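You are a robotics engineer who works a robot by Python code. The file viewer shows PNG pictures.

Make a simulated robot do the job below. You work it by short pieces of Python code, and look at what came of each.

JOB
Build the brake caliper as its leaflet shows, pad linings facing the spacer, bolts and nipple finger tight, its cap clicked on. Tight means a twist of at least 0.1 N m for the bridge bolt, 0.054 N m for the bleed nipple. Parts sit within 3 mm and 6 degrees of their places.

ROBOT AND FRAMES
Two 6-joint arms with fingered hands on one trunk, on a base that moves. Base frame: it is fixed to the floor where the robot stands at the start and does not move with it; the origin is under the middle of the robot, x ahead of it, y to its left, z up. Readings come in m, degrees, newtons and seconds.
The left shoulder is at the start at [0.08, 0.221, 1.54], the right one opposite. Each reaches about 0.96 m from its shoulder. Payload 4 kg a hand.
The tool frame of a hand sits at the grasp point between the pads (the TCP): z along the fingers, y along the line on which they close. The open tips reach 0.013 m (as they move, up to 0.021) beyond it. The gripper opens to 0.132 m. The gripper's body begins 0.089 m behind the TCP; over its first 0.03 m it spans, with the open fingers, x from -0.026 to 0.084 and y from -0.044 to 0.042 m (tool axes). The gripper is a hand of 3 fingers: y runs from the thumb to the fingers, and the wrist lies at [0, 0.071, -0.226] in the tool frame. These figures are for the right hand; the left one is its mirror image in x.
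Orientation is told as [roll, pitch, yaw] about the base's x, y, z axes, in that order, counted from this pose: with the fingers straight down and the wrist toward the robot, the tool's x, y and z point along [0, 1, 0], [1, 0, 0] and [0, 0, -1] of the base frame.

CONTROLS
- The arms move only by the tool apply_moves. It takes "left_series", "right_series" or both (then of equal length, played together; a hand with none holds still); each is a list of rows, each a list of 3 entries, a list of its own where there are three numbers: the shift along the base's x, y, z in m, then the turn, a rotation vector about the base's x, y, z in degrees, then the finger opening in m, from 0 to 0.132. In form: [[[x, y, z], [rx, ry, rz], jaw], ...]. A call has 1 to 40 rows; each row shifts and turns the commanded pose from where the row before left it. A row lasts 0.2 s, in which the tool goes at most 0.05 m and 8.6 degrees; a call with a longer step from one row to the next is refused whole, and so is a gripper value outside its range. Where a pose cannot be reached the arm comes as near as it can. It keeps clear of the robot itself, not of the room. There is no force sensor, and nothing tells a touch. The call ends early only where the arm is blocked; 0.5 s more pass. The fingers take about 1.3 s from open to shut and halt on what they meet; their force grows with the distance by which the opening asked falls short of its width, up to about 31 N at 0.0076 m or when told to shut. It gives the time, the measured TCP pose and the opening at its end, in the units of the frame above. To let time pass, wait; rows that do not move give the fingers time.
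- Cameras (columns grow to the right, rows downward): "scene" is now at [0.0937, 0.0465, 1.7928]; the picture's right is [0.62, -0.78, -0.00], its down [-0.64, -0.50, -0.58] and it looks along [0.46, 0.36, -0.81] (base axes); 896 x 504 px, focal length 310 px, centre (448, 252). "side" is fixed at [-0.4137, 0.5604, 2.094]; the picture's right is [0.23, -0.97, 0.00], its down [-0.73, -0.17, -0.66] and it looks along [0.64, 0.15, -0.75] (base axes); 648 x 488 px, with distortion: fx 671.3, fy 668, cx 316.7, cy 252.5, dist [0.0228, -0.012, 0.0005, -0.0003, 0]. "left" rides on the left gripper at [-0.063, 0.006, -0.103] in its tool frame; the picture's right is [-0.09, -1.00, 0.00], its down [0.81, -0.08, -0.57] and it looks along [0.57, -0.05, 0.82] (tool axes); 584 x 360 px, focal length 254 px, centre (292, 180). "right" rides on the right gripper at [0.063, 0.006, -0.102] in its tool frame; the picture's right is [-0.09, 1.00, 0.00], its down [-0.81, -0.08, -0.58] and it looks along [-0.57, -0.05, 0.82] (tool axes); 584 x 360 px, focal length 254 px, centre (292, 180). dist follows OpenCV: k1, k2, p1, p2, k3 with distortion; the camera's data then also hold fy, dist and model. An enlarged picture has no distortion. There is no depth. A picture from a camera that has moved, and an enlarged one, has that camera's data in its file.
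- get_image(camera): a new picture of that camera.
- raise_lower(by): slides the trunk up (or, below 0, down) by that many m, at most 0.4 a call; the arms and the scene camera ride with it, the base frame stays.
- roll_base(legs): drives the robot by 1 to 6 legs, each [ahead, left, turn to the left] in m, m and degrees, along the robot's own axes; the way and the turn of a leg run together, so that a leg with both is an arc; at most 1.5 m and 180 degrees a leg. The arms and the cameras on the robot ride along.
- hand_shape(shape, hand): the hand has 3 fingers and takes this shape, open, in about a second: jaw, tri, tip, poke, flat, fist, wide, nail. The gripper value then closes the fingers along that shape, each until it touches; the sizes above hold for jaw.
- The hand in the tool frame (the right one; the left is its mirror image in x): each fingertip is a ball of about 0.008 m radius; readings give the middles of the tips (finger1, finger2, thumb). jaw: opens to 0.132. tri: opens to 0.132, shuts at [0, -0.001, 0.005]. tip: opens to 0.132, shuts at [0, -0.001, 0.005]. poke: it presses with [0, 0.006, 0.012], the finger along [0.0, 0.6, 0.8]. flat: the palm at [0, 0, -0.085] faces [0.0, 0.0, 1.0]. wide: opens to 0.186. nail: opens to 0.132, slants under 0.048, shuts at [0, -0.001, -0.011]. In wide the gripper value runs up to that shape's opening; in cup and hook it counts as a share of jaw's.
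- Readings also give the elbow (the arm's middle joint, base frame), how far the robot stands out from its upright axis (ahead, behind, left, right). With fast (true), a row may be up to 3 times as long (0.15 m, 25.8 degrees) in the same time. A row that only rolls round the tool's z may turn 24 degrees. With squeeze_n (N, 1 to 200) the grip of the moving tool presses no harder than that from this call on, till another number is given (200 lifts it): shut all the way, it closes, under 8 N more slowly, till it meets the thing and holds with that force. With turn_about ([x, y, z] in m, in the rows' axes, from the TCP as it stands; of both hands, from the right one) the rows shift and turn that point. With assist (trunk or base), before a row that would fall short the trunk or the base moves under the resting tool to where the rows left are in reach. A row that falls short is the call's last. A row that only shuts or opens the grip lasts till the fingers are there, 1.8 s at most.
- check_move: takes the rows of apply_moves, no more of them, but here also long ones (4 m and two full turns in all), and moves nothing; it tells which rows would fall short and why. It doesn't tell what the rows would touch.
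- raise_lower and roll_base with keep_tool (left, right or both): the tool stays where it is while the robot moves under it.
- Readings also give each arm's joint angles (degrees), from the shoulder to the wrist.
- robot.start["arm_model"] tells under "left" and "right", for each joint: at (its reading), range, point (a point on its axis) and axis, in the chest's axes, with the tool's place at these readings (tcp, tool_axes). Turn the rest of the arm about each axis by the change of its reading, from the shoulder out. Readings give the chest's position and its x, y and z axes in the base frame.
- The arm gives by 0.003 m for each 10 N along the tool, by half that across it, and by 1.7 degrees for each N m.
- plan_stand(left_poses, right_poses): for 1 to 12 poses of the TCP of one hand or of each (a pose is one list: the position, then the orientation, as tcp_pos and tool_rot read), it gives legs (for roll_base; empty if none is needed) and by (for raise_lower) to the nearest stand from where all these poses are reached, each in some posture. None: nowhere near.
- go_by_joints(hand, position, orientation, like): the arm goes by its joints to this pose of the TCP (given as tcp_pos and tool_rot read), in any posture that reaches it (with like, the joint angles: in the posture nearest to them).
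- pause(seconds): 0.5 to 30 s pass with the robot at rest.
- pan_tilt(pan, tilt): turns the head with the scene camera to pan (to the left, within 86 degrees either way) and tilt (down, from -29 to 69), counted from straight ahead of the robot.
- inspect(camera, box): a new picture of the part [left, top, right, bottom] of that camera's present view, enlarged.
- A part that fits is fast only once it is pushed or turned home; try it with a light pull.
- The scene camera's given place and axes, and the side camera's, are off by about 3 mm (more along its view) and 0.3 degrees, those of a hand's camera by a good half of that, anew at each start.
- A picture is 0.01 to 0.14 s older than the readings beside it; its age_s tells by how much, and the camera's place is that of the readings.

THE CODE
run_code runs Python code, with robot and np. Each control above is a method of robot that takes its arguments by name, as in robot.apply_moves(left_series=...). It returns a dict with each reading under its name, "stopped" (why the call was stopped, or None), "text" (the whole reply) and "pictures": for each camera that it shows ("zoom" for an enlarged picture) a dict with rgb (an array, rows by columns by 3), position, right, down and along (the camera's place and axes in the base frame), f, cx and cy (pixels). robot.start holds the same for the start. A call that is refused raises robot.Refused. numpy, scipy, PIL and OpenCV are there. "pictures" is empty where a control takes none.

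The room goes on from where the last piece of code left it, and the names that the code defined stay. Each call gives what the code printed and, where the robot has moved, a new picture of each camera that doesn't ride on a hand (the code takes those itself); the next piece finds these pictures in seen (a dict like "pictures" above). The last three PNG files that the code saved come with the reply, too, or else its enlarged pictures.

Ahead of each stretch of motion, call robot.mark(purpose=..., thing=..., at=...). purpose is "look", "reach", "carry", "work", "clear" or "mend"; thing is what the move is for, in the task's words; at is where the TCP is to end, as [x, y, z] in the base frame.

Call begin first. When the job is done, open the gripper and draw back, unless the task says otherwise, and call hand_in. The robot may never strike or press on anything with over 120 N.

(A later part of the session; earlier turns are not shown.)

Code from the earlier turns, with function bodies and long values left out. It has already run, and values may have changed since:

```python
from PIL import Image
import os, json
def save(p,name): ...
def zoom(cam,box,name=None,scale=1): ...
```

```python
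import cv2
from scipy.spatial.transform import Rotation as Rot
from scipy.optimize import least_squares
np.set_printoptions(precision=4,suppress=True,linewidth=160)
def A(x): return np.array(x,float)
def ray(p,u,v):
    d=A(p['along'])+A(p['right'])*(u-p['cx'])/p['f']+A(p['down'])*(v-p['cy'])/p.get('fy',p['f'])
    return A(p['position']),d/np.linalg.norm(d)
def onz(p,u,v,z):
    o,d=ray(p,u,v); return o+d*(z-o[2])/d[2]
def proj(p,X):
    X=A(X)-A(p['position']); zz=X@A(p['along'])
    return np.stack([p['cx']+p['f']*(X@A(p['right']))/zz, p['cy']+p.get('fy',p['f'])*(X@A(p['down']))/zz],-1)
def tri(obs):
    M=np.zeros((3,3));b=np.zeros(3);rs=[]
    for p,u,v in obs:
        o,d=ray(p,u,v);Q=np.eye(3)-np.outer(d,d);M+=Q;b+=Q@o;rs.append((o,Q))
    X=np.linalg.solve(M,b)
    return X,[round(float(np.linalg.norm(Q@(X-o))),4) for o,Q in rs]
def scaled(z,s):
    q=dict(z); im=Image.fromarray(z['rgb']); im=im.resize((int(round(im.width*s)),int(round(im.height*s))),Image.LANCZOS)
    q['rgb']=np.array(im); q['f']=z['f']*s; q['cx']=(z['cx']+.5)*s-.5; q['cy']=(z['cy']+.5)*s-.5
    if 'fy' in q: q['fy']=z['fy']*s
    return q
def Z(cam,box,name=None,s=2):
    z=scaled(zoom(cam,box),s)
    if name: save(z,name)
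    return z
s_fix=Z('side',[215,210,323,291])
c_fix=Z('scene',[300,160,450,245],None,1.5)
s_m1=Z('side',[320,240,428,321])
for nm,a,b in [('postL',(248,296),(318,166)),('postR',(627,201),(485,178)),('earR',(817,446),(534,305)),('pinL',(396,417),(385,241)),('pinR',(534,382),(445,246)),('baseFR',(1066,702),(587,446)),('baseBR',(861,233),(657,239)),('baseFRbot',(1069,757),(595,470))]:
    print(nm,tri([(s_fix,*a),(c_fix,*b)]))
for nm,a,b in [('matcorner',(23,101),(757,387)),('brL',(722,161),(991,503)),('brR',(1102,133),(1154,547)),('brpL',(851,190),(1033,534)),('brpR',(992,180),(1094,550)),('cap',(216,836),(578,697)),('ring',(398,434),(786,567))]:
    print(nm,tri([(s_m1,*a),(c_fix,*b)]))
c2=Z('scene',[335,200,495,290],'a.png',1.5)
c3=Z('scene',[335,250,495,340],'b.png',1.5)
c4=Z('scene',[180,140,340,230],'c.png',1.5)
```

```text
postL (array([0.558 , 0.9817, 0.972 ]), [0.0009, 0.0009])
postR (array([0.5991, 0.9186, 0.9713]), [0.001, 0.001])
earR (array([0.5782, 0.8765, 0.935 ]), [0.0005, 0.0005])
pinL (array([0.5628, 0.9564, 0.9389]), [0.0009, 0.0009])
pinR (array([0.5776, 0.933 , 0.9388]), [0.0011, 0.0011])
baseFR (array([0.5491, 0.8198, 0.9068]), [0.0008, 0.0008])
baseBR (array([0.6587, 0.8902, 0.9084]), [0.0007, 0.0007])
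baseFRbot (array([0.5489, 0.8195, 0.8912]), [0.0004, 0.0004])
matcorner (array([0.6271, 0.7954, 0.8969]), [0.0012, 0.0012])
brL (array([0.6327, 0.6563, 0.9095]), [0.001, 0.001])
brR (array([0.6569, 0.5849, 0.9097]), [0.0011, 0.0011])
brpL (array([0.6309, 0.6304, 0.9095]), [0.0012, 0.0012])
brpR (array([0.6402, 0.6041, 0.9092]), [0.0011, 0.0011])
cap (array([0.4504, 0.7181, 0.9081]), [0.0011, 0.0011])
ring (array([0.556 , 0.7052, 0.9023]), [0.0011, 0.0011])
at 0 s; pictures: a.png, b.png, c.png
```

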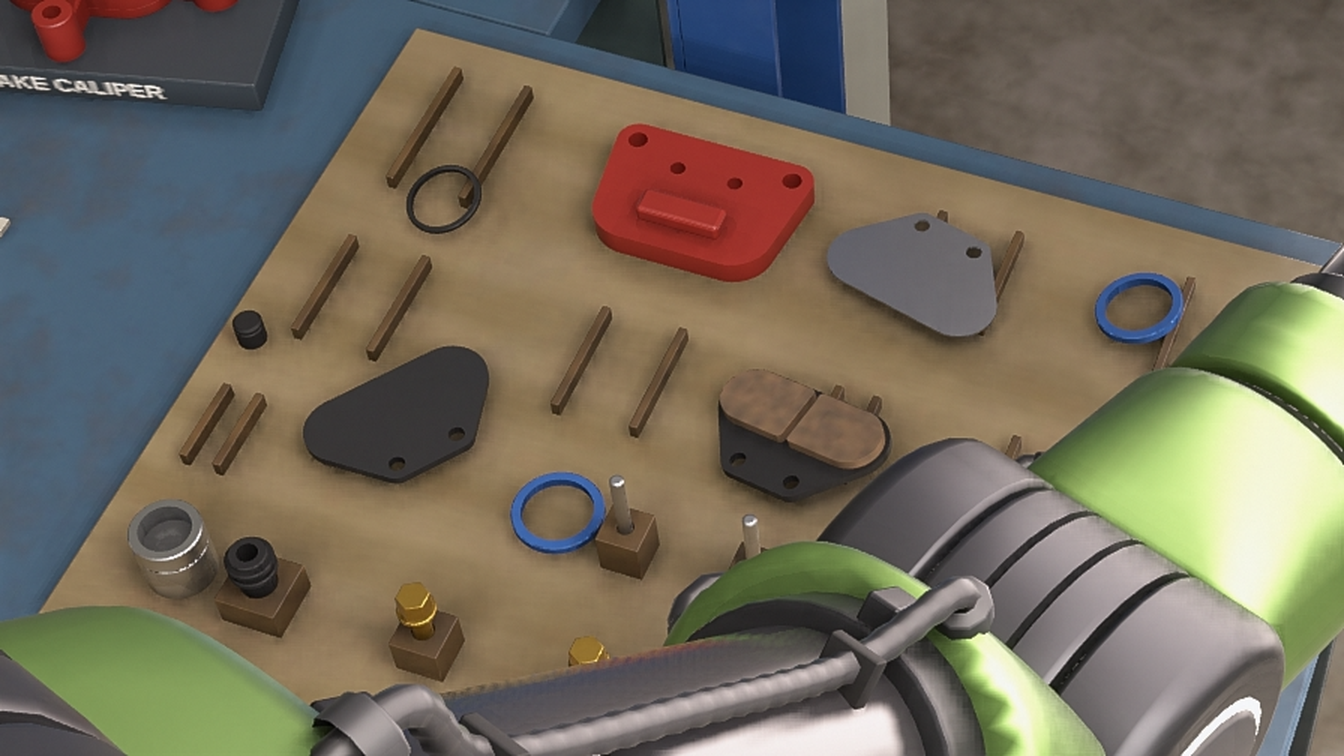

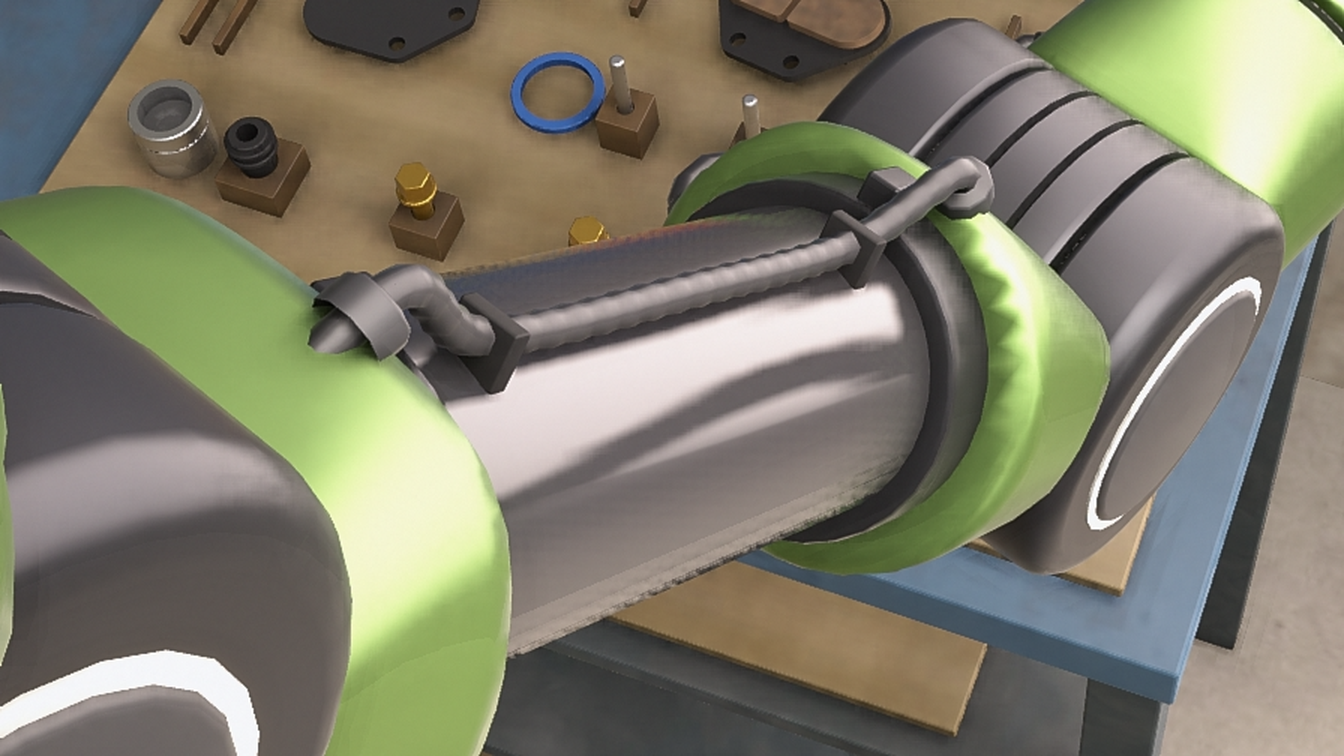

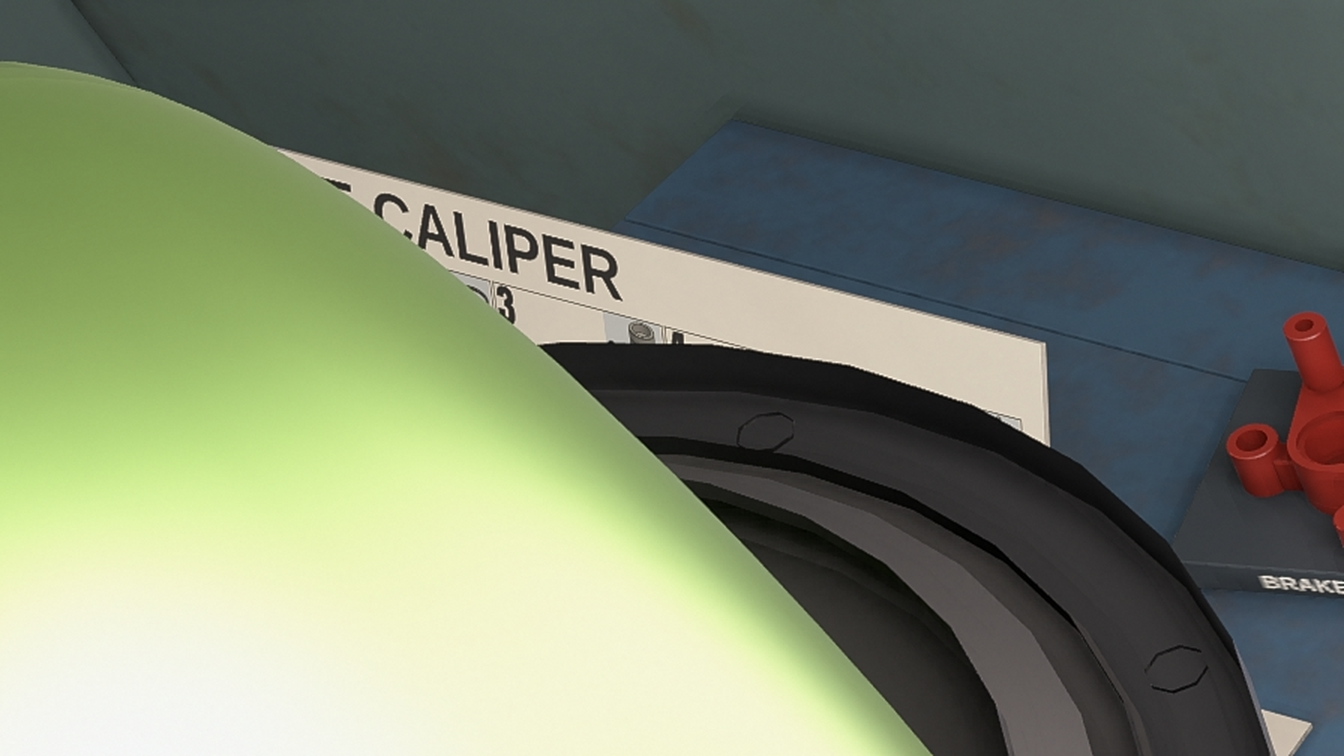

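```python
s_all=Z('side',[0,0,648,488],None,1)
s_l=Z('side',[35,240,290,410],None,1)
s_m=Z('side',[315,225,575,390],None,1)
print('leaf TR',tri([(s_l,592,39),(c4,1045,343)]))
print('leaf BR',tri([(s_l,621,394),(c_fix,326,591)]))
print('leaf BL',onz(s_l,87,444,0.895))
print('leaf TL',onz(s_l,17,85,1.05))
for nm,uv in [('bench FL',(5,422)),('bench FR',(578,374)),('bench BR',(521,229)),('back L',(47,235)),('back R',(340,216))]:
    print(nm,onz(s_all,*uv,0.891))
P0={}
for nm,uv,z in [('matBL',(18,96),.897),('matBR',(492,60),.897),('matFR',(617,383),.897),('matFL',(63,431),.897),('seal1',(95,165),.9),('seal2',(564,322),.898),('pist1',(110,349),.925),('pist2',(387,356),.925),('boot1',(250,278),.9),('boot2',(420,103),.904),('pin1',(301,248),.95),('pin2',(366,243),.95),('shim1',(322,122),.904),('shim2',(494,328),.898),('padA',(326,208),.91),('padB',(155,262),.905),('spacer',(482,183),.907),('bridge',(205,125),.91),('bolt1',(426,257),.925),('bolt2',(489,251),.925),('sl1',(159,341),.935),('sl2',(556,240),.935),('gp1',(249,329),.94),('gp2',(337,322),.94),('nip',(420,327),.925),('cap',(57,249),.908)]:
    P0[nm]=onz(s_m,*uv,z); print(nm,P0[nm])
```

```text
leaf TR (array([0.393 , 0.8469, 1.1488]), [0.0008, 0.0008])
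leaf BR (array([0.3564, 0.8273, 0.8652]), [0.0802, 0.0802])
leaf BL [0.1116 1.1887 0.895 ]
leaf TL [0.324  1.3117 1.05  ]
bench FL [0.0458 1.2969 0.891 ]
bench FR [0.4171 0.2033 0.891 ]
bench BR [0.8097 0.3322 0.891 ]
back L [0.52  1.462 0.891]
back R [0.7501 0.7769 0.891 ]
matBL [0.6281 0.7947 0.897 ]
matBR [0.7808 0.3559 0.897 ]
matFR [0.4322 0.2387 0.897 ]
matFL [0.2814 0.6766 0.897 ]
seal1 [0.559  0.7059 0.9   ]
seal2 [0.4833 0.2827 0.898 ]
pist1 [0.3493 0.6523 0.925 ]
pist2 [0.3952 0.4298 0.925 ]
boot1 [0.4655 0.5497 0.9   ]
boot2 [0.7015 0.421  0.904 ]
pin1 [0.4696 0.5125 0.95  ]
pin2 [0.4876 0.4595 0.95  ]
shim1 [0.6562 0.5086 0.904 ]
shim2 [0.4633 0.3406 0.898 ]
padA [0.5499 0.4943 0.91  ]
padB [0.4596 0.6328 0.905 ]
spacer [0.6138 0.3597 0.907 ]
bridge [0.6218 0.6145 0.91  ]
bolt1 [0.5042 0.4056 0.925 ]
bolt2 [0.5232 0.3532 0.925 ]
sl1 [0.3597 0.6139 0.935 ]
sl2 [0.5405 0.2994 0.935 ]
gp1 [0.385  0.5439 0.94  ]
gp2 [0.4086 0.4743 0.94  ]
nip [0.4303 0.4055 0.925 ]
cap [0.4514 0.7186 0.908 ]
at 0 s; pictures: 022_zoom.png, 023_zoom.png, 024_zoom.png
```

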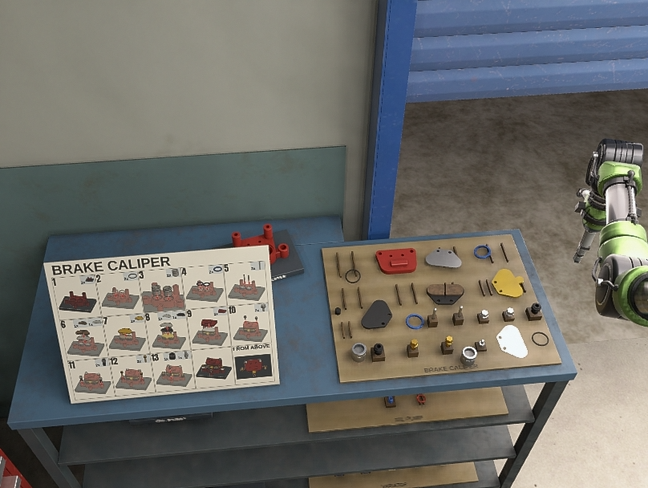

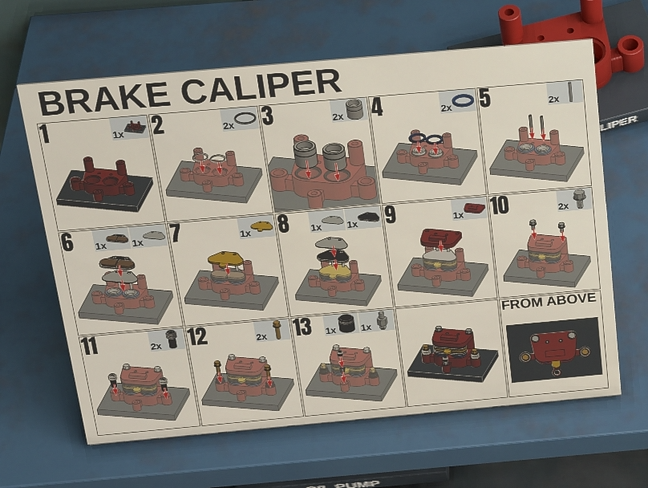

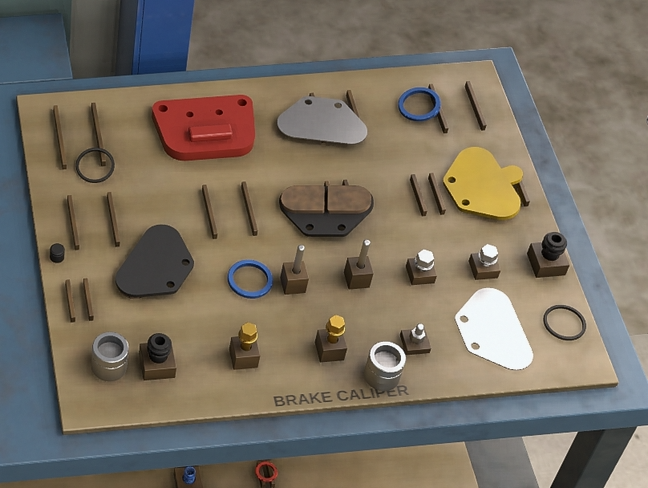

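```python
r=robot.get_image(camera='left'); print(r['text']); pl=r['pictures']['left']; print({k:v for k,v in pl.items() if k!='rgb'})
save(scaled(pl,2),'a.png')
Z('scene',[480,165,680,345],'b.png',1.5)
sc0=Z('scene',[0,0,896,504],None,1)
for uv in [(440,422),(412,440),(465,440),(505,475),(513,500)]:
    print(uv,onz(sc0,*uv,0.25),onz(sc0,*uv,0.35))
for uv in [(462,388),(480,326)]: print('leg',onz(sc0,*uv,0.0))
Z('side',[540,130,648,330],'c.png',1.5)
```

```text
taken
{'position': array([0.6846, 0.1585, 1.1022]), 'right': array([-0.8745, -0.0927, -0.476 ]), 'down': array([-0.3419,  0.8139,  0.4696]), 'along': array([ 0.344 ,  0.5735, -0.7436]), 'f': 254.5, 'cx': 292.0, 'cy': 180.0, 'age_s': 0.047}
(440, 422) [0.2156 0.1913 0.25  ] [0.2077 0.1819 0.35  ]
(412, 440) [0.0887 0.2422 0.25  ] [0.0891 0.2295 0.35  ]
(465, 440) [0.2292 0.0647 0.25  ] [0.2204 0.0635 0.35  ]
(505, 475) [ 0.2321 -0.1343  0.25  ] [ 0.2231 -0.1226  0.35  ]
(513, 500) [ 0.1842 -0.2011  0.25  ] [ 0.1783 -0.1851  0.35  ]
leg [0.4352 0.2242 0.    ]
leg [0.7853 0.35   0.    ]
at 0 s; pictures: a.png, b.png, c.png
```

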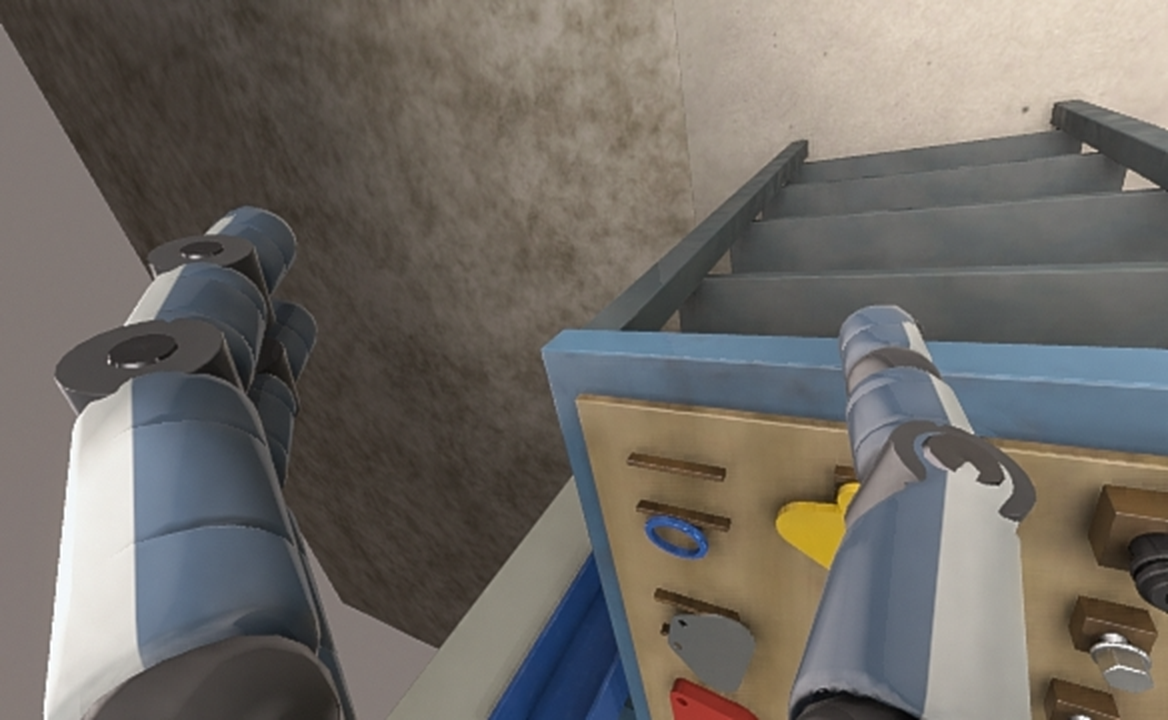

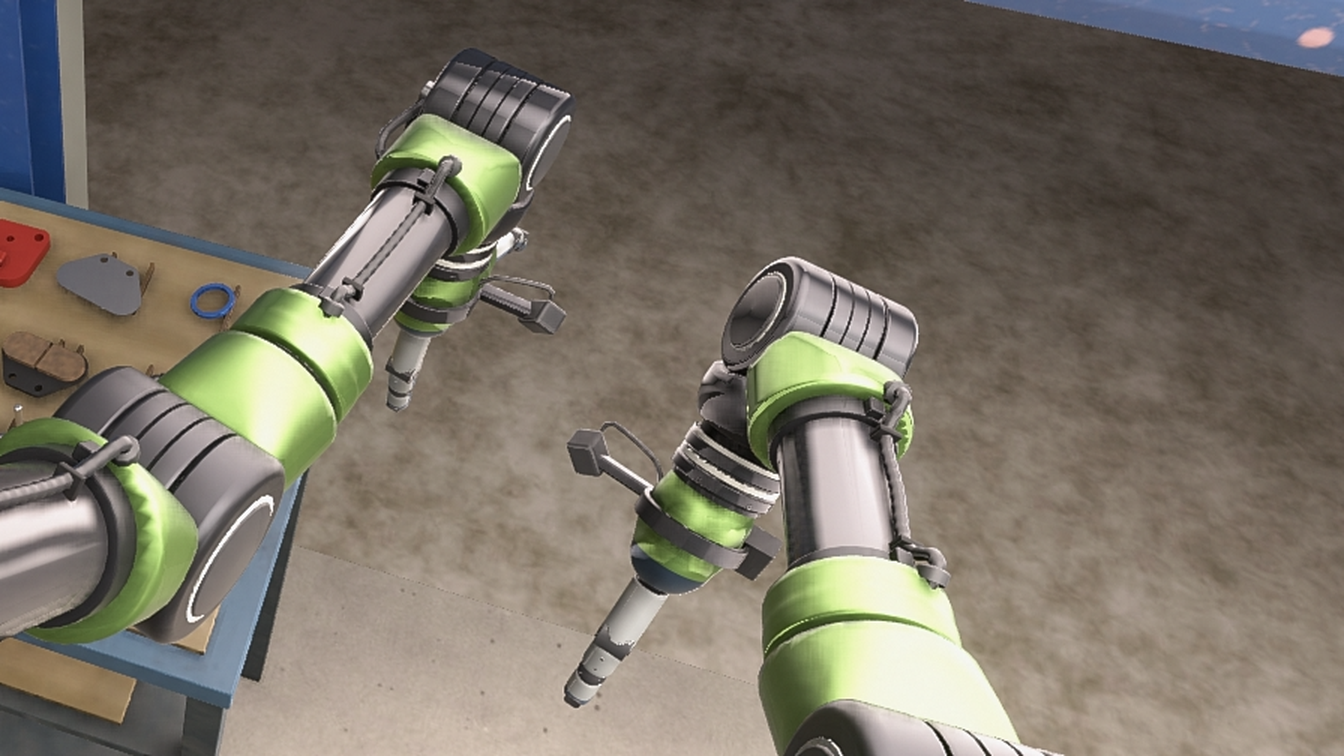

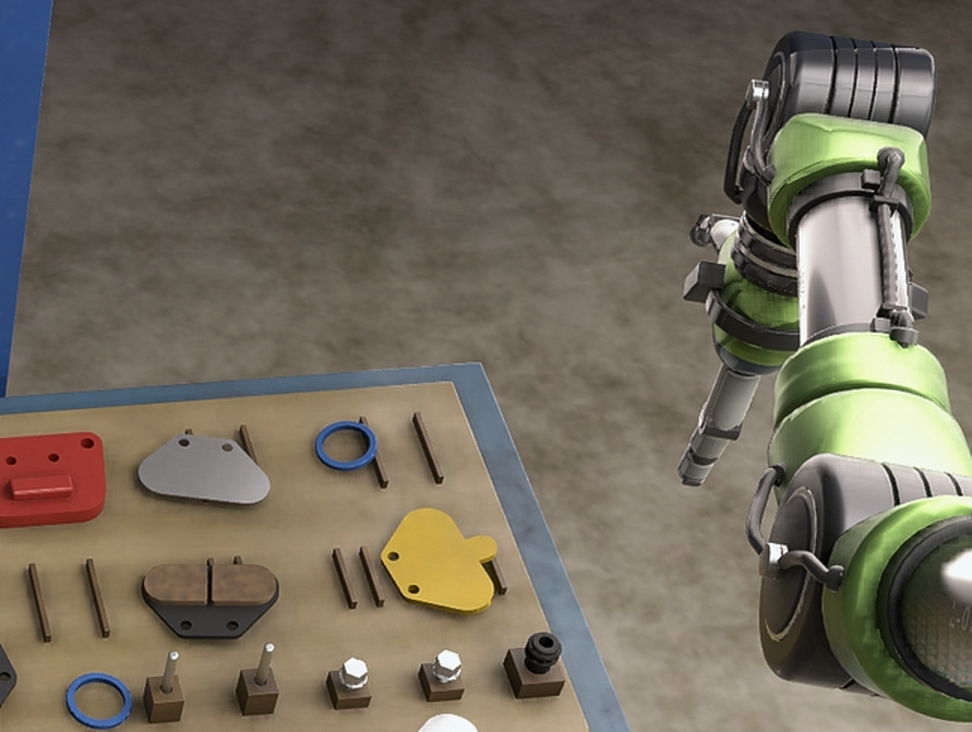

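```python
am=robot.start['arm_model']['left']
Q0=A(am['at']); PT=A(am['point']); AX=A(am['axis']); RNG=A(am['range'])
TA0=A(am['tool_axes']).T; TCP0=A(am['tcp'])
u_,_,v_=np.linalg.svd(TA0); TA0=u_@v_
R0=np.array([[0,1,0],[1,0,0],[0,0,-1.]]).T
def Rtool(rpy): return Rot.from_euler('xyz',rpy,degrees=True).as_matrix()@R0
def rpy_of(R): return Rot.from_matrix(R@R0.T).as_euler('xyz',degrees=True)
def Rz(a): return Rot.from_euler('z',a,degrees=True).as_matrix()
def fk(q):
    R=np.eye(3);t=np.zeros(3);pts=[]
    for i in range(7):
        pts.append(R@PT[i]+t)
        if i==2: continue
        Ri=Rot.from_rotvec(AX[i]/np.linalg.norm(AX[i])*np.radians(q[i]-Q0[i])).as_matrix()
        t=R@(PT[i]-Ri@PT[i])+t; R=R@Ri
    return R@TCP0+t,R@TA0,pts
print(np.round(Rtool([0,-28.7,0]),3)); print(TA0)
SH=PT[1]; L1=np.linalg.norm(PT[3]-PT[1]); L2=np.linalg.norm(PT[5]-PT[3]); WT=TA0.T@(PT[5]-TCP0); A7=TA0.T@AX[6]
print(L1,L2,WT,A7)
e1=np.degrees(np.arctan2((PT[3]-PT[1])[2],(PT[3]-PT[1])[0])); e2=np.degrees(np.arctan2((PT[5]-PT[3])[2],(PT[5]-PT[3])[0])); print(e1,e2)
def ik(p,R,seed=None):
    # chest frame; returns list of solutions
    W=p+R@WT; d=W-SH; q1=np.degrees(np.arctan2(d[1],d[0])); h=np.hypot(d[0],d[1]); D=np.linalg.norm(d)
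    if D>L1+L2-1e-4: return []
    a=np.degrees(np.arccos((L1**2+D*D-L2**2)/(2*L1*D))); b=np.degrees(np.arccos((L2**2+D*D-L1**2)/(2*L2*D)))
    el=np.degrees(np.arctan2(d[2],h)); q2=Q0[1]+(el-a-e1); q4=Q0[3]+((el+b)-(el-a))-(e2-e1)
    q=A([q1,q2,0,q4,0,Q0[5],Q0[6]]); _,Rb,_=fk(q)
    Rarm=Rb@TA0.T; M=Rarm.T@R@TA0.T   # = R5 R6 R7
    a5,a6,a7=[AX[i]/np.linalg.norm(AX[i]) for i in (4,5,6)]
    t=M@a7; sols=[]
    ang0=np.degrees(np.arccos(a5@a7)); ang=np.degrees(np.arccos(np.clip(a5@t,-1,1)))
    for q6 in (-ang,ang):
        R6=Rot.from_rotvec(a6*np.radians(q6-Q0[5])).as_matrix(); s=R6@a7
        sp=s-a5*(s@a5); tp=t-a5*(t@a5); q5=np.degrees(np.arctan2(a5@np.cross(sp,tp),sp@tp))
        R5=Rot.from_rotvec(a5*np.radians(q5)).as_matrix(); R7=(R5@R6).T@M
        q7=np.degrees(Rot.from_matrix(R7).as_rotvec()@a7)+Q0[6]
        sols.append(A([q1,q2,0,q4,q5,q6,q7]))
    return sols
print(ik(TCP0,TA0)); 
s=ik(A([0.6,0.4,-0.55]),Rtool([0,0,70])); print(s,[fk(q)[0] for q in s],[rpy_of(fk(q)[1]) for q in s])
print('leaf BR',onz(s_l,621,394,0.895), 'foot',onz(c_fix,326,591,0.895))
print(robot.plan_stand(left_poses=[[[0.555,0.935,0.95],[0,0,33]],[[0.7,0.42,0.9],[0,0,33]],[[0.48,0.28,0.9],[0,0,90]]]))
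```

```text
[[ 0.     0.877  0.48 ]
 [ 1.     0.     0.   ]
 [ 0.     0.48  -0.877]]
[[-0.0003  0.8746  0.4848]
 [ 1.     -0.      0.0008]
 [ 0.0007  0.4848 -0.8746]]
0.3769940185201882 0.34410547801509933 [-0.      0.0707 -0.2256] [ 0.      0.6428 -0.766 ]
-47.35417940774088 -2.7817503297771684
[array([   0.0191,   36.65  ,    0.    ,   56.68  ,   -0.0038, -104.5486,    0.0003]), array([  0.0191,  36.65  ,   0.    ,  56.68  , 179.9937, 104.5486, 179.9955])]
[array([  24.1587,   38.242 ,    0.    ,   48.6873,   30.3018, -114.147 ,   51.7455]), array([  24.1587,   38.242 ,    0.    ,   48.6873, -149.7015,  114.147 , -128.2598])] [array([ 0.6001,  0.3997, -0.5501]), array([ 0.6003,  0.3997, -0.55  ])] [array([ 0.0052,  0.0053, 69.9957]), array([-0.0052, -0.0053, 70.0043])]
leaf BR [0.2505 0.7961 0.895 ] foot [0.4274 0.8543 0.895 ]
Traceback (most recent call last):
  File "code9", line 43, in <module>
    print(robot.plan_stand(left_poses=[[[0.555,0.935,0.95],[0,0,33]],[[0.7,0.42,0.9],[0,0,33]],[[0.48,0.28,0.9],[0,0,90]]]))
          ~~~~~~~~~~~~~~~~^^^^^^^^^^^^^^^^^^^^^^^^^^^^^^^^^^^^^^^^^^^^^^^^^^^^^^^^^^^^^^^^^^^^^^^^^^^^^^^^^^^^^^^^^^^^^^^^^
Refused: a pose must be a list of 6 entries
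at 0 s; pictures: none, as the robot has not moved
```

```python
BH=18.75; U=A([np.cos(np.radians(BH)),np.sin(np.radians(BH)),0]); Wv=A([-U[1],U[0],0]); EZ=A([0,0,1])
LTR=A([0.393,0.8469,1.1488]); LBR=A([0.2505,0.7961,0.895])
leafpts=np.array([LBR+(LTR-LBR)*s+Wv*t for s in np.linspace(0,1,12) for t in np.linspace(0,0.42,22)])
def segd(P,a,b):
    d=b-a; t=np.clip((P-a)@d/(d@d),0,1); return np.linalg.norm(P-a-t[:,None]*d,axis=1).min()
def evalpose(p,R,C,Rc,flip=False):
    s=ik(Rc.T@(p-C),Rc.T@R)
    if not s: return None
    q=s[1 if flip else 0]
    m=min(np.minimum(q-RNG[:,0],RNG[:,1]-q)[[0,1,3,4,5,6]])
    pts=[Rc@x+C for x in fk(q)[2]]
    cl=min(segd(leafpts,pts[1],pts[3])-0.06,segd(leafpts,pts[3],pts[5])-0.055,segd(leafpts,pts[5],p+R@A([0,0,-0.1]))-0.06)
    return q,m,cl,pts
def ranges(p,C,Rc,mm=2,cm=0.015):
    out=''
    for y in range(-180,180,10):
        e=evalpose(A(p),Rtool([0,0,y]),C,Rc)
        out+= 'R' if e is None else ('j' if e[1]<mm else ('c' if e[2]<cm else '.'))
    return out
hdr=''.join('%-6d'%y for y in range(-180,180,60))
for (u,w,h,dz) in [(0.13,0.15,0,0),(0.13,0.15,0,-0.1),(0.13,0.15,0,-0.2),(0.13,0.22,0,0),(0.13,0.22,0,-0.1),(0.13,0.3,0,0),(0.13,0.3,0,-0.1),(0.13,0.2,-15,-0.05)]:
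    C=U*u+Wv*w+EZ*(1.539+dz); Rc=Rz(h)
    print((u,w,h,dz),'shoulder uw',(C+Rc@SH)@U,(C+Rc@SH)@Wv); print(' '*12,hdr)
    for nm,p in [('bore',[0.552,0.935,0.94]),('boreHi',[0.552,0.935,1.03]),('postL',[0.558,0.982,0.99]),('earL',[0.51,0.98,0.95]),('nip',[0.515,0.905,0.95])]+[(k,P0[k]) for k in ['seal1','seal2','pist1','pist2','boot2','gp1','shim2','padA']]:
        print('%-12s'%nm,ranges(p,C,Rc))
```

```text
(0.13, 0.15, 0, 0) shoulder uw 0.2710093030951213 0.33425229019099933
             -180  -120  -60   0     60    120   
bore         RR...j....RRRRRRRRRRRRRRRRRRRRRRRRRR
boreHi       .....jj.......RRRRRRRRRRRRRRRRRRR...
postL        RRRR.jj.RRRRRRRRRRRRRRRRRRRRRRRRRRRR
earL         RRRcccj...RRRRRRRRRRRRRRRRRRRRRRRRRR
nip          cccccjj........RRRRRRRRRRRRRRRRRRccc
seal1        ...jj...............................
seal2        ..........jjjjjjjjjjjjj...........j.
pist1        .....j...........jjjjjjjjjjjjjj.....
pist2        .j..........jjjjjjjjjjjjjj..........
boot2        j............RRRRRRRRRRR............
gp1          ...j..........jjjjjjjjjjjjjjj.......
shim2        ...........jjjjjjjjjjjjj...........j
padA         .j............jjjjjjjjjjjj..........
(0.13, 0.15, 0, -0.1) shoulder uw 0.2710093030951213 0.33425229019099933
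             -180  -120  -60   0     60    120   
bore         cccccjj.......RRRRRRRRRRRRRRRRRRRccc
boreHi       .....jj..........RRRRRRRRRRRRRR.....
postL        .....jj......RRRRRRRRRRRRRRRRRRRRRR.
earL         ccccccjccc....RRRRRRRRRRRRRRRRRRRRcc
nip          cccccjj............RRRRRRRRRRccccccc
seal1        ...jj..........jjjjjjjjjjjjjj.......
seal2        ........jjjjjjjjjjjjjjjjj.........j.
pist1        .....j........jjjjjjjjjjjjjjjjjjj...
pist2        jj........jjjjjjjjjjjjjjjjjj........
boot2        j...........jjjjjjjjjjjjj...........
gp1          ...j........jjjjjjjjjjjjjjjjjjj.....
shim2        .........jjjjjjjjjjjjjjjjj.........j
padA         .jj........jjjjjjjjjjjjjjjjj........
(0.13, 0.15, 0, -0.2) shoulder uw 0.2710093030951213 0.33425229019099933
             -180  -120  -60   0     60    120   
bore         cccccjj..........RRRRRRRRRRRRRcccccc
boreHi       ccc..jj.........jjjRRRRRRRRRRjjjcccc
postL        cccccjj........RRRRRRRRRRRRRRRRRR.cc
earL         cccccjjcccc......RRRRRRRRRRRRRRRcccc
nip          cccccjj.........jjjjjjjjjjjjjjjjcccc
seal1        ...jj........jjjjjjjjjjjjjjjjjj.....
seal2        ......jjjjjjjjjjjjjjjjjjjjj.......j.
pist1        .....jj.....jjjjjjjjjjjjjjjjjjjjjjj.
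pist2        jjjjjjj.jjjjjjjjjjjjjjjjjjjjjjjjjjjj
boot2        jj........jjjjjjjjjjjjjjjjj.........
gp1          jjjjjjjj..jjjjjjjjjjjjjjjjjjjjjjjj.j
shim2        .......jjjjjjjjjjjjjjjjjjjjj......jj
padA         .jj......jjjjjjjjjjjjjjjjjjjjj......
(0.13, 0.22, 0, 0) shoulder uw 0.2710093030951213 0.40425229019099934
             -180  -120  -60   0     60    120   
bore         cccccj.......RRRRRRRRRRRRRRRRRRRRR.c
boreHi       ....jj...........RRRRRRRRRRRRR......
postL        .....j......RRRRRRRRRRRRRRRRRRRRRRR.
earL         cccccjccc....RRRRRRRRRRRRRRRRRRRRR.c
nip          cccccj...........RRRRRRRRRRRR..ccccc
seal1        ...j...............jjjjj............
seal2        ..........jjjjjjjjjjj............j..
pist1        ....j..........jjjjjjjjjjjjjj.......
pist2        ...........jjjjjjjjjjjjjj..........j
boot2        j.........RRRRRRRRRRRRRRRR.........j
gp1          ..j..........jjjjjjjjjjjjjjj........
shim2        ..........jjjjjjjjjjjj............j.
padA         j............jjjjjjjjjjjj...........
(0.13, 0.22, 0, -0.1) shoulder uw 0.2710093030951213 0.40425229019099934
             -180  -120  -60   0     60    120   
bore         ccccjj...........RRRRRRRRRRRR.cccccc
boreHi       ....jj..........jjjjjRRRRjjjjjj.....
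postL        cccccjc........RRRRRRRRRRRRRRRR...cc
earL         cccccjjcccccc....RRRRRRRRRRRRR.ccccc
nip          ccccjjc..........jjjjjjjjjjjjjcccccc
seal1        ...j..........jjjjjjjjjjjjjjj.......
seal2        ........jjjjjjjjjjjjjjjj.........jj.
pist1        ....j........jjjjjjjjjjjjjjjjjjj....
pist2        ........jjjjjjjjjjjjjjjjjjj........j
boot2        j............jjjjjjjjjj............j
gp1          .jj.......jjjjjjjjjjjjjjjjjjjj......
shim2        ........jjjjjjjjjjjjjjjjj.........j.
padA         jj.........jjjjjjjjjjjjjjjj.........
(0.13, 0.3, 0, 0) shoulder uw 0.27100930309512133 0.48425229019099936
             -180  -120  -60   0     60    120   
bore         ccccjcc........RRRRRRRRRRRRRRR..cccc
boreHi       ....j............jjj.RRRRjjj........
postL        ....jj.........RRRRRRRRRRRRRRRR.....
earL         ccccjjcccccc....RRRRRRRRRRRRRR..cccc
nip          ccccjcc.....................cccccccc
seal1        ..j..............jjjjjjj............
seal2        ...........jjjjjjjj.............jj..
pist1        ..j...........jjjjjjjjjjjjjj........
pist2        .........jjjjjjjjjjjjjj...........j.
boot2        ......RRRRRRRRRRRRRRRRRRRRRR.......j
gp1          j..........jjjjjjjjjjjjjjj..........
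shim2        ..........jjjjjjjjjjj............j..
padA         j............jjjjjjjjjj............j
(0.13, 0.3, 0, -0.1) shoulder uw 0.27100930309512133 0.48425229019099936
             -180  -120  -60   0     60    120   
bore         ccccjccc.........jjjjjjjjjjjcccccccc
boreHi       ccccjj........jjjjjjjjjjjjjjjjjccccc
postL        ccccjjccccc........RRRRRRRR....ccccc
earL         ccccjjcccccccccccjjjjjjjjjjjjccccccc
nip          ccccjccc.......jjjjjjjjjjjjjjjcccccc
seal1        ..j..........jjjjjjjjjjjjjjj........
seal2        .......jjjjjjjjjjjjjjjj.........jj..
pist1        ..jj........jjjjjjjjjjjjjjjjjj......
pist2        .......jjjjjjjjjjjjjjjjjjj........j.
boot2        ...........RRRRRRRRRRRR............j
gp1          j........jjjjjjjjjjjjjjjjjjj........
shim2        .......jjjjjjjjjjjjjjjjj.........j..
padA         j.........jjjjjjjjjjjjjjjj.........j
(0.13, 0.2, -15, -0.05) shoulder uw 0.3138925294117877 0.34147815247074303
             -180  -120  -60   0     60    120   
bore         cccccjj.........RRRRRRRRRRRRRRRR.ccc
boreHi       .....jj.............RRRRRRRR........
postL        .....jj........RRRRRRRRRRRRRRRRRRR..
earL         ccccccjcc.......RRRRRRRRRRRRRRRRR.cc
nip          cccccjj...............RRRR...ccccccc
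seal1        ...jj...........jjjjjjjjjjjjj.......
seal2        ........jjjjjjjjjjjjjjj..........jj.
pist1        .....jj.........jjjjjjjjjjjjjjjj....
pist2        j.........jjjjjjjjjjjjjjjjj.........
boot2        j............jjjjjjjjjjj............
gp1          ...j.........jjjjjjjjjjjjjjjjj......
shim2        .........jjjjjjjjjjjjjjj..........j.
padA         .j..........jjjjjjjjjjjjjjj.........
at 0 s; pictures: none, as the robot has not moved
```

```python
zb=Z('scene',[330,330,640,504],'a.png',1.5)
zs=Z('side',[400,340,648,488],'b.png',2)
print(robot.plan_stand(left_poses=[[0.555,0.935,0.95,0,0,33],[0.7,0.42,0.9,0,0,33],[0.48,0.28,0.9,0,0,90]]))
print(robot.plan_stand(left_poses=[[0.555,0.935,0.95,0,0,-147],[0.7,0.42,0.9,0,0,-147],[0.48,0.28,0.9,0,0,-90]]))
```

```text
{'stopped': None, 'text': 'legs: None\nby: None', 'legs': None, 'by': None, 'pictures': {}}
{'stopped': None, 'text': 'legs: [[0.075, 0.225, 0.0], [0.0, 0.0, -15.0]]\nby: 0.0', 'legs': [[0.075, 0.225, 0.0], [0.0, 0.0, -15.0]], 'by': 0.0, 'pictures': {}}
at 0 s; pictures: scene, side, a.png, b.png
```

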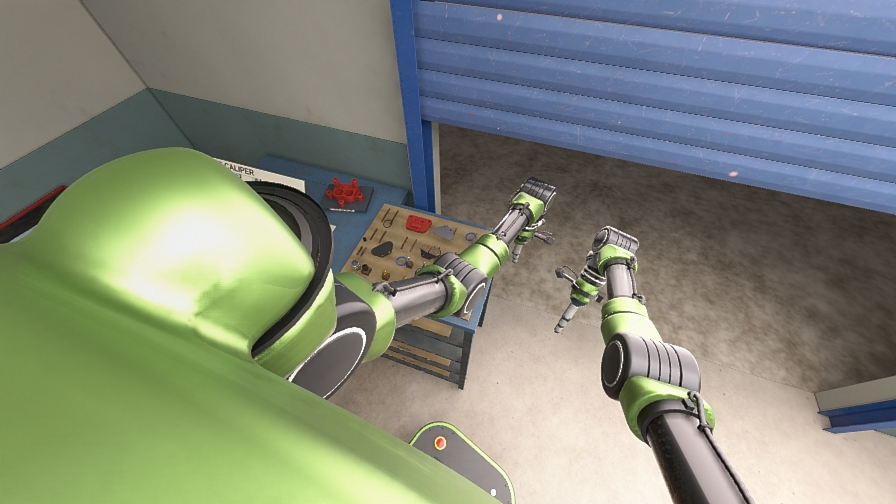

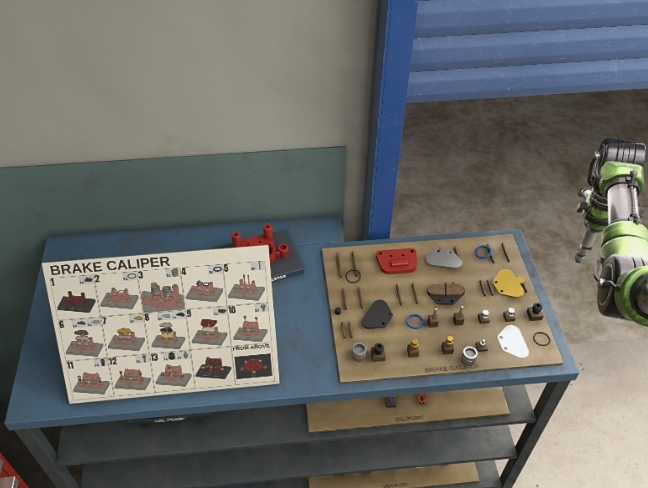

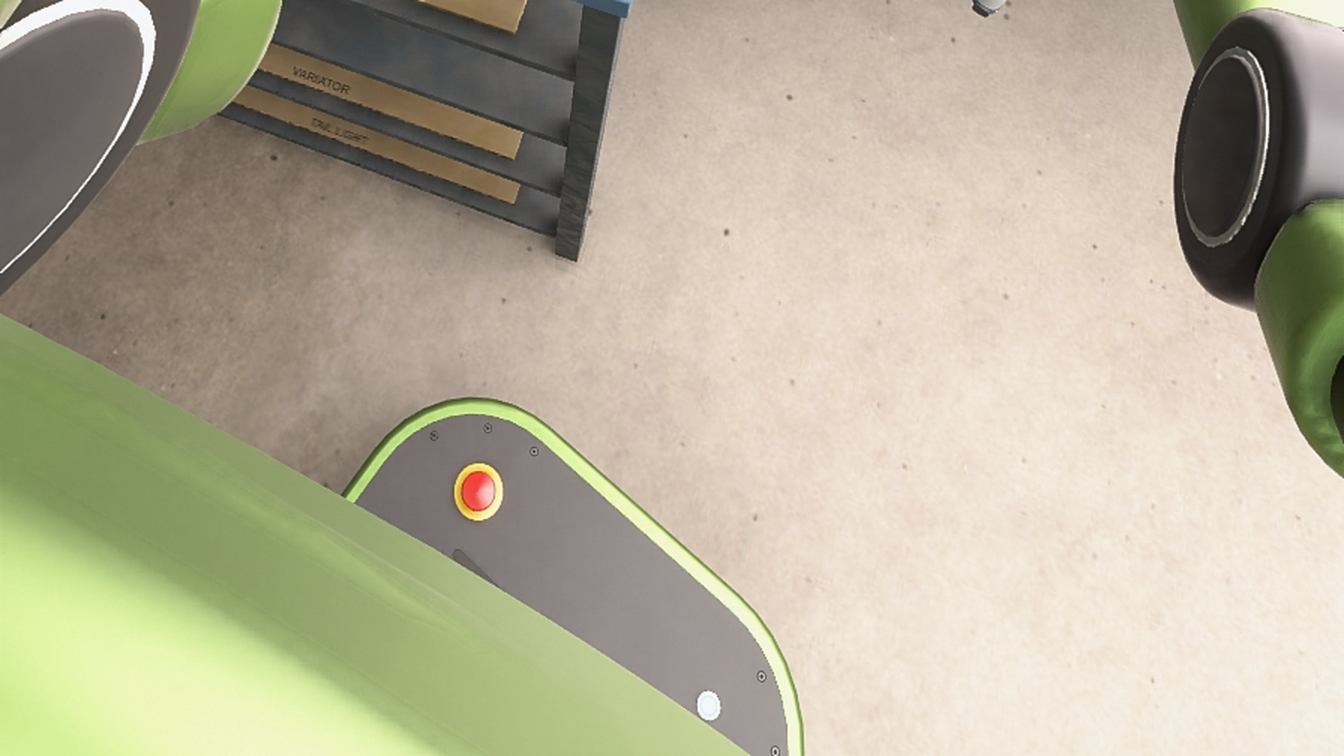

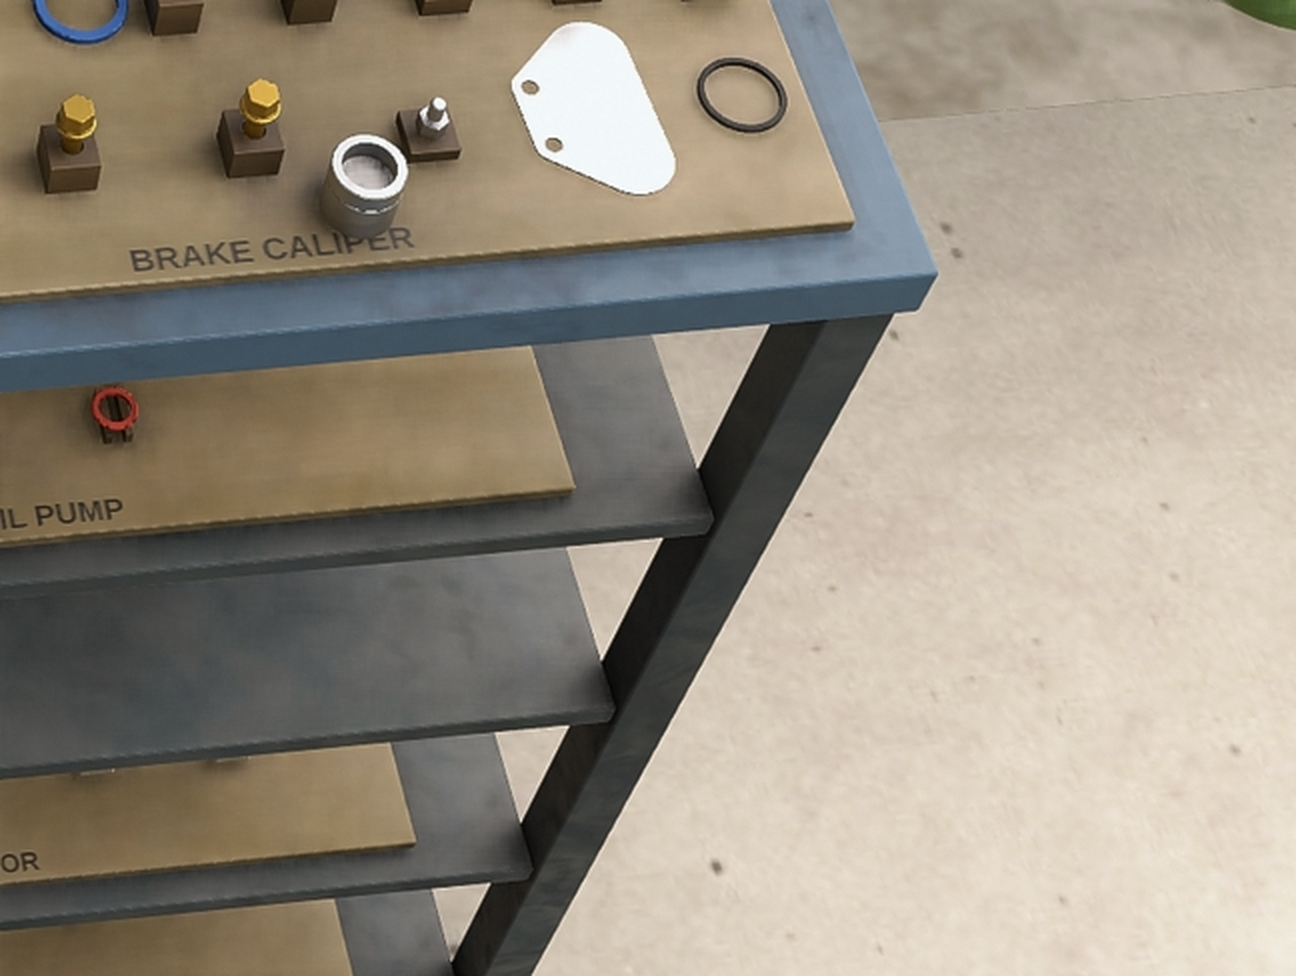

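```python
from PIL import ImageDraw
def ortho(p,c,z,half=0.05,res=0.0001,head=0.0,name=None,grid=0.01):
    # top-down view: picture up = heading 'head', picture right = head-90
    n=int(round(2*half/res)); a=A([np.cos(np.radians(head)),np.sin(np.radians(head)),0]); b=A([a[1],-a[0],0])
    g=(np.arange(n)-n/2)*res; X=A([c[0],c[1],z])+g[None,:,None]*b-g[:,None,None]*a
    uv=proj(p,X).astype(np.float32); im=cv2.remap(p['rgb'],uv[...,0],uv[...,1],cv2.INTER_CUBIC)
    o=dict(rgb=im,c=A([c[0],c[1],z]),a=a,b=b,n=n,res=res)
    if name:
        I=Image.fromarray(im); d=ImageDraw.Draw(I)
        if grid:
            k=int(half/grid)
            for i in range(-k,k+1):
                for j in range(-k,k+1):
                    x=n/2+i*grid/res;y=n/2+j*grid/res; d.line([x-2,y,x+2,y],fill=(0,255,0)); d.line([x,y-2,x,y+2],fill=(0,255,0))
        I.save(name)
    return o
def oxy(o,u,v): return o['c']+(u-o['n']/2)*o['res']*o['b']-(v-o['n']/2)*o['res']*o['a']
def projraw(cam,X):
    p=cam; return proj(p,X)
def Zat(cam,X,w=108,name=None,s=1,base=None):
    p=base if base is not None else robot.get_image(camera=cam)['pictures'][cam]
    H,W=p['rgb'].shape[:2]; u,v=proj(p,X); h=w*H/W
    l=min(max(u-w/2,0),W-w); t=min(max(v-h/2,0),H-h)
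    return Z(cam,[l,t,l+w,t+h],name,s)
SZ={k:Zat('side',P0[k],base=s_all) for k in P0 if not k.startswith('mat')}
def mosaic(ims,name,cols=3):
    h=max(i.shape[0] for i in ims); w=max(i.shape[1] for i in ims); rows=(len(ims)+cols-1)//cols
    M=np.zeros((h*rows,w*cols,3),np.uint8)
    for k,i in enumerate(ims): M[(k//cols)*h:(k//cols)*h+i.shape[0],(k%cols)*w:(k%cols)*w+i.shape[1]]=i
    Image.fromarray(M).save(name)
ims=[];OO={}
for k,z in [('shim1',.904),('shim2',.898),('padA',.906),('padB',.905),('spacer',.907),('bridge',.9095)]:
    OO[k]=ortho(SZ[k],P0[k],z,0.055,0.0002,0,'t.png'); ims.append(np.array(Image.open('t.png')))
mosaic(ims,'a.png'); os.remove('t.png')
```

```text
at 0 s; pictures: a.png
```

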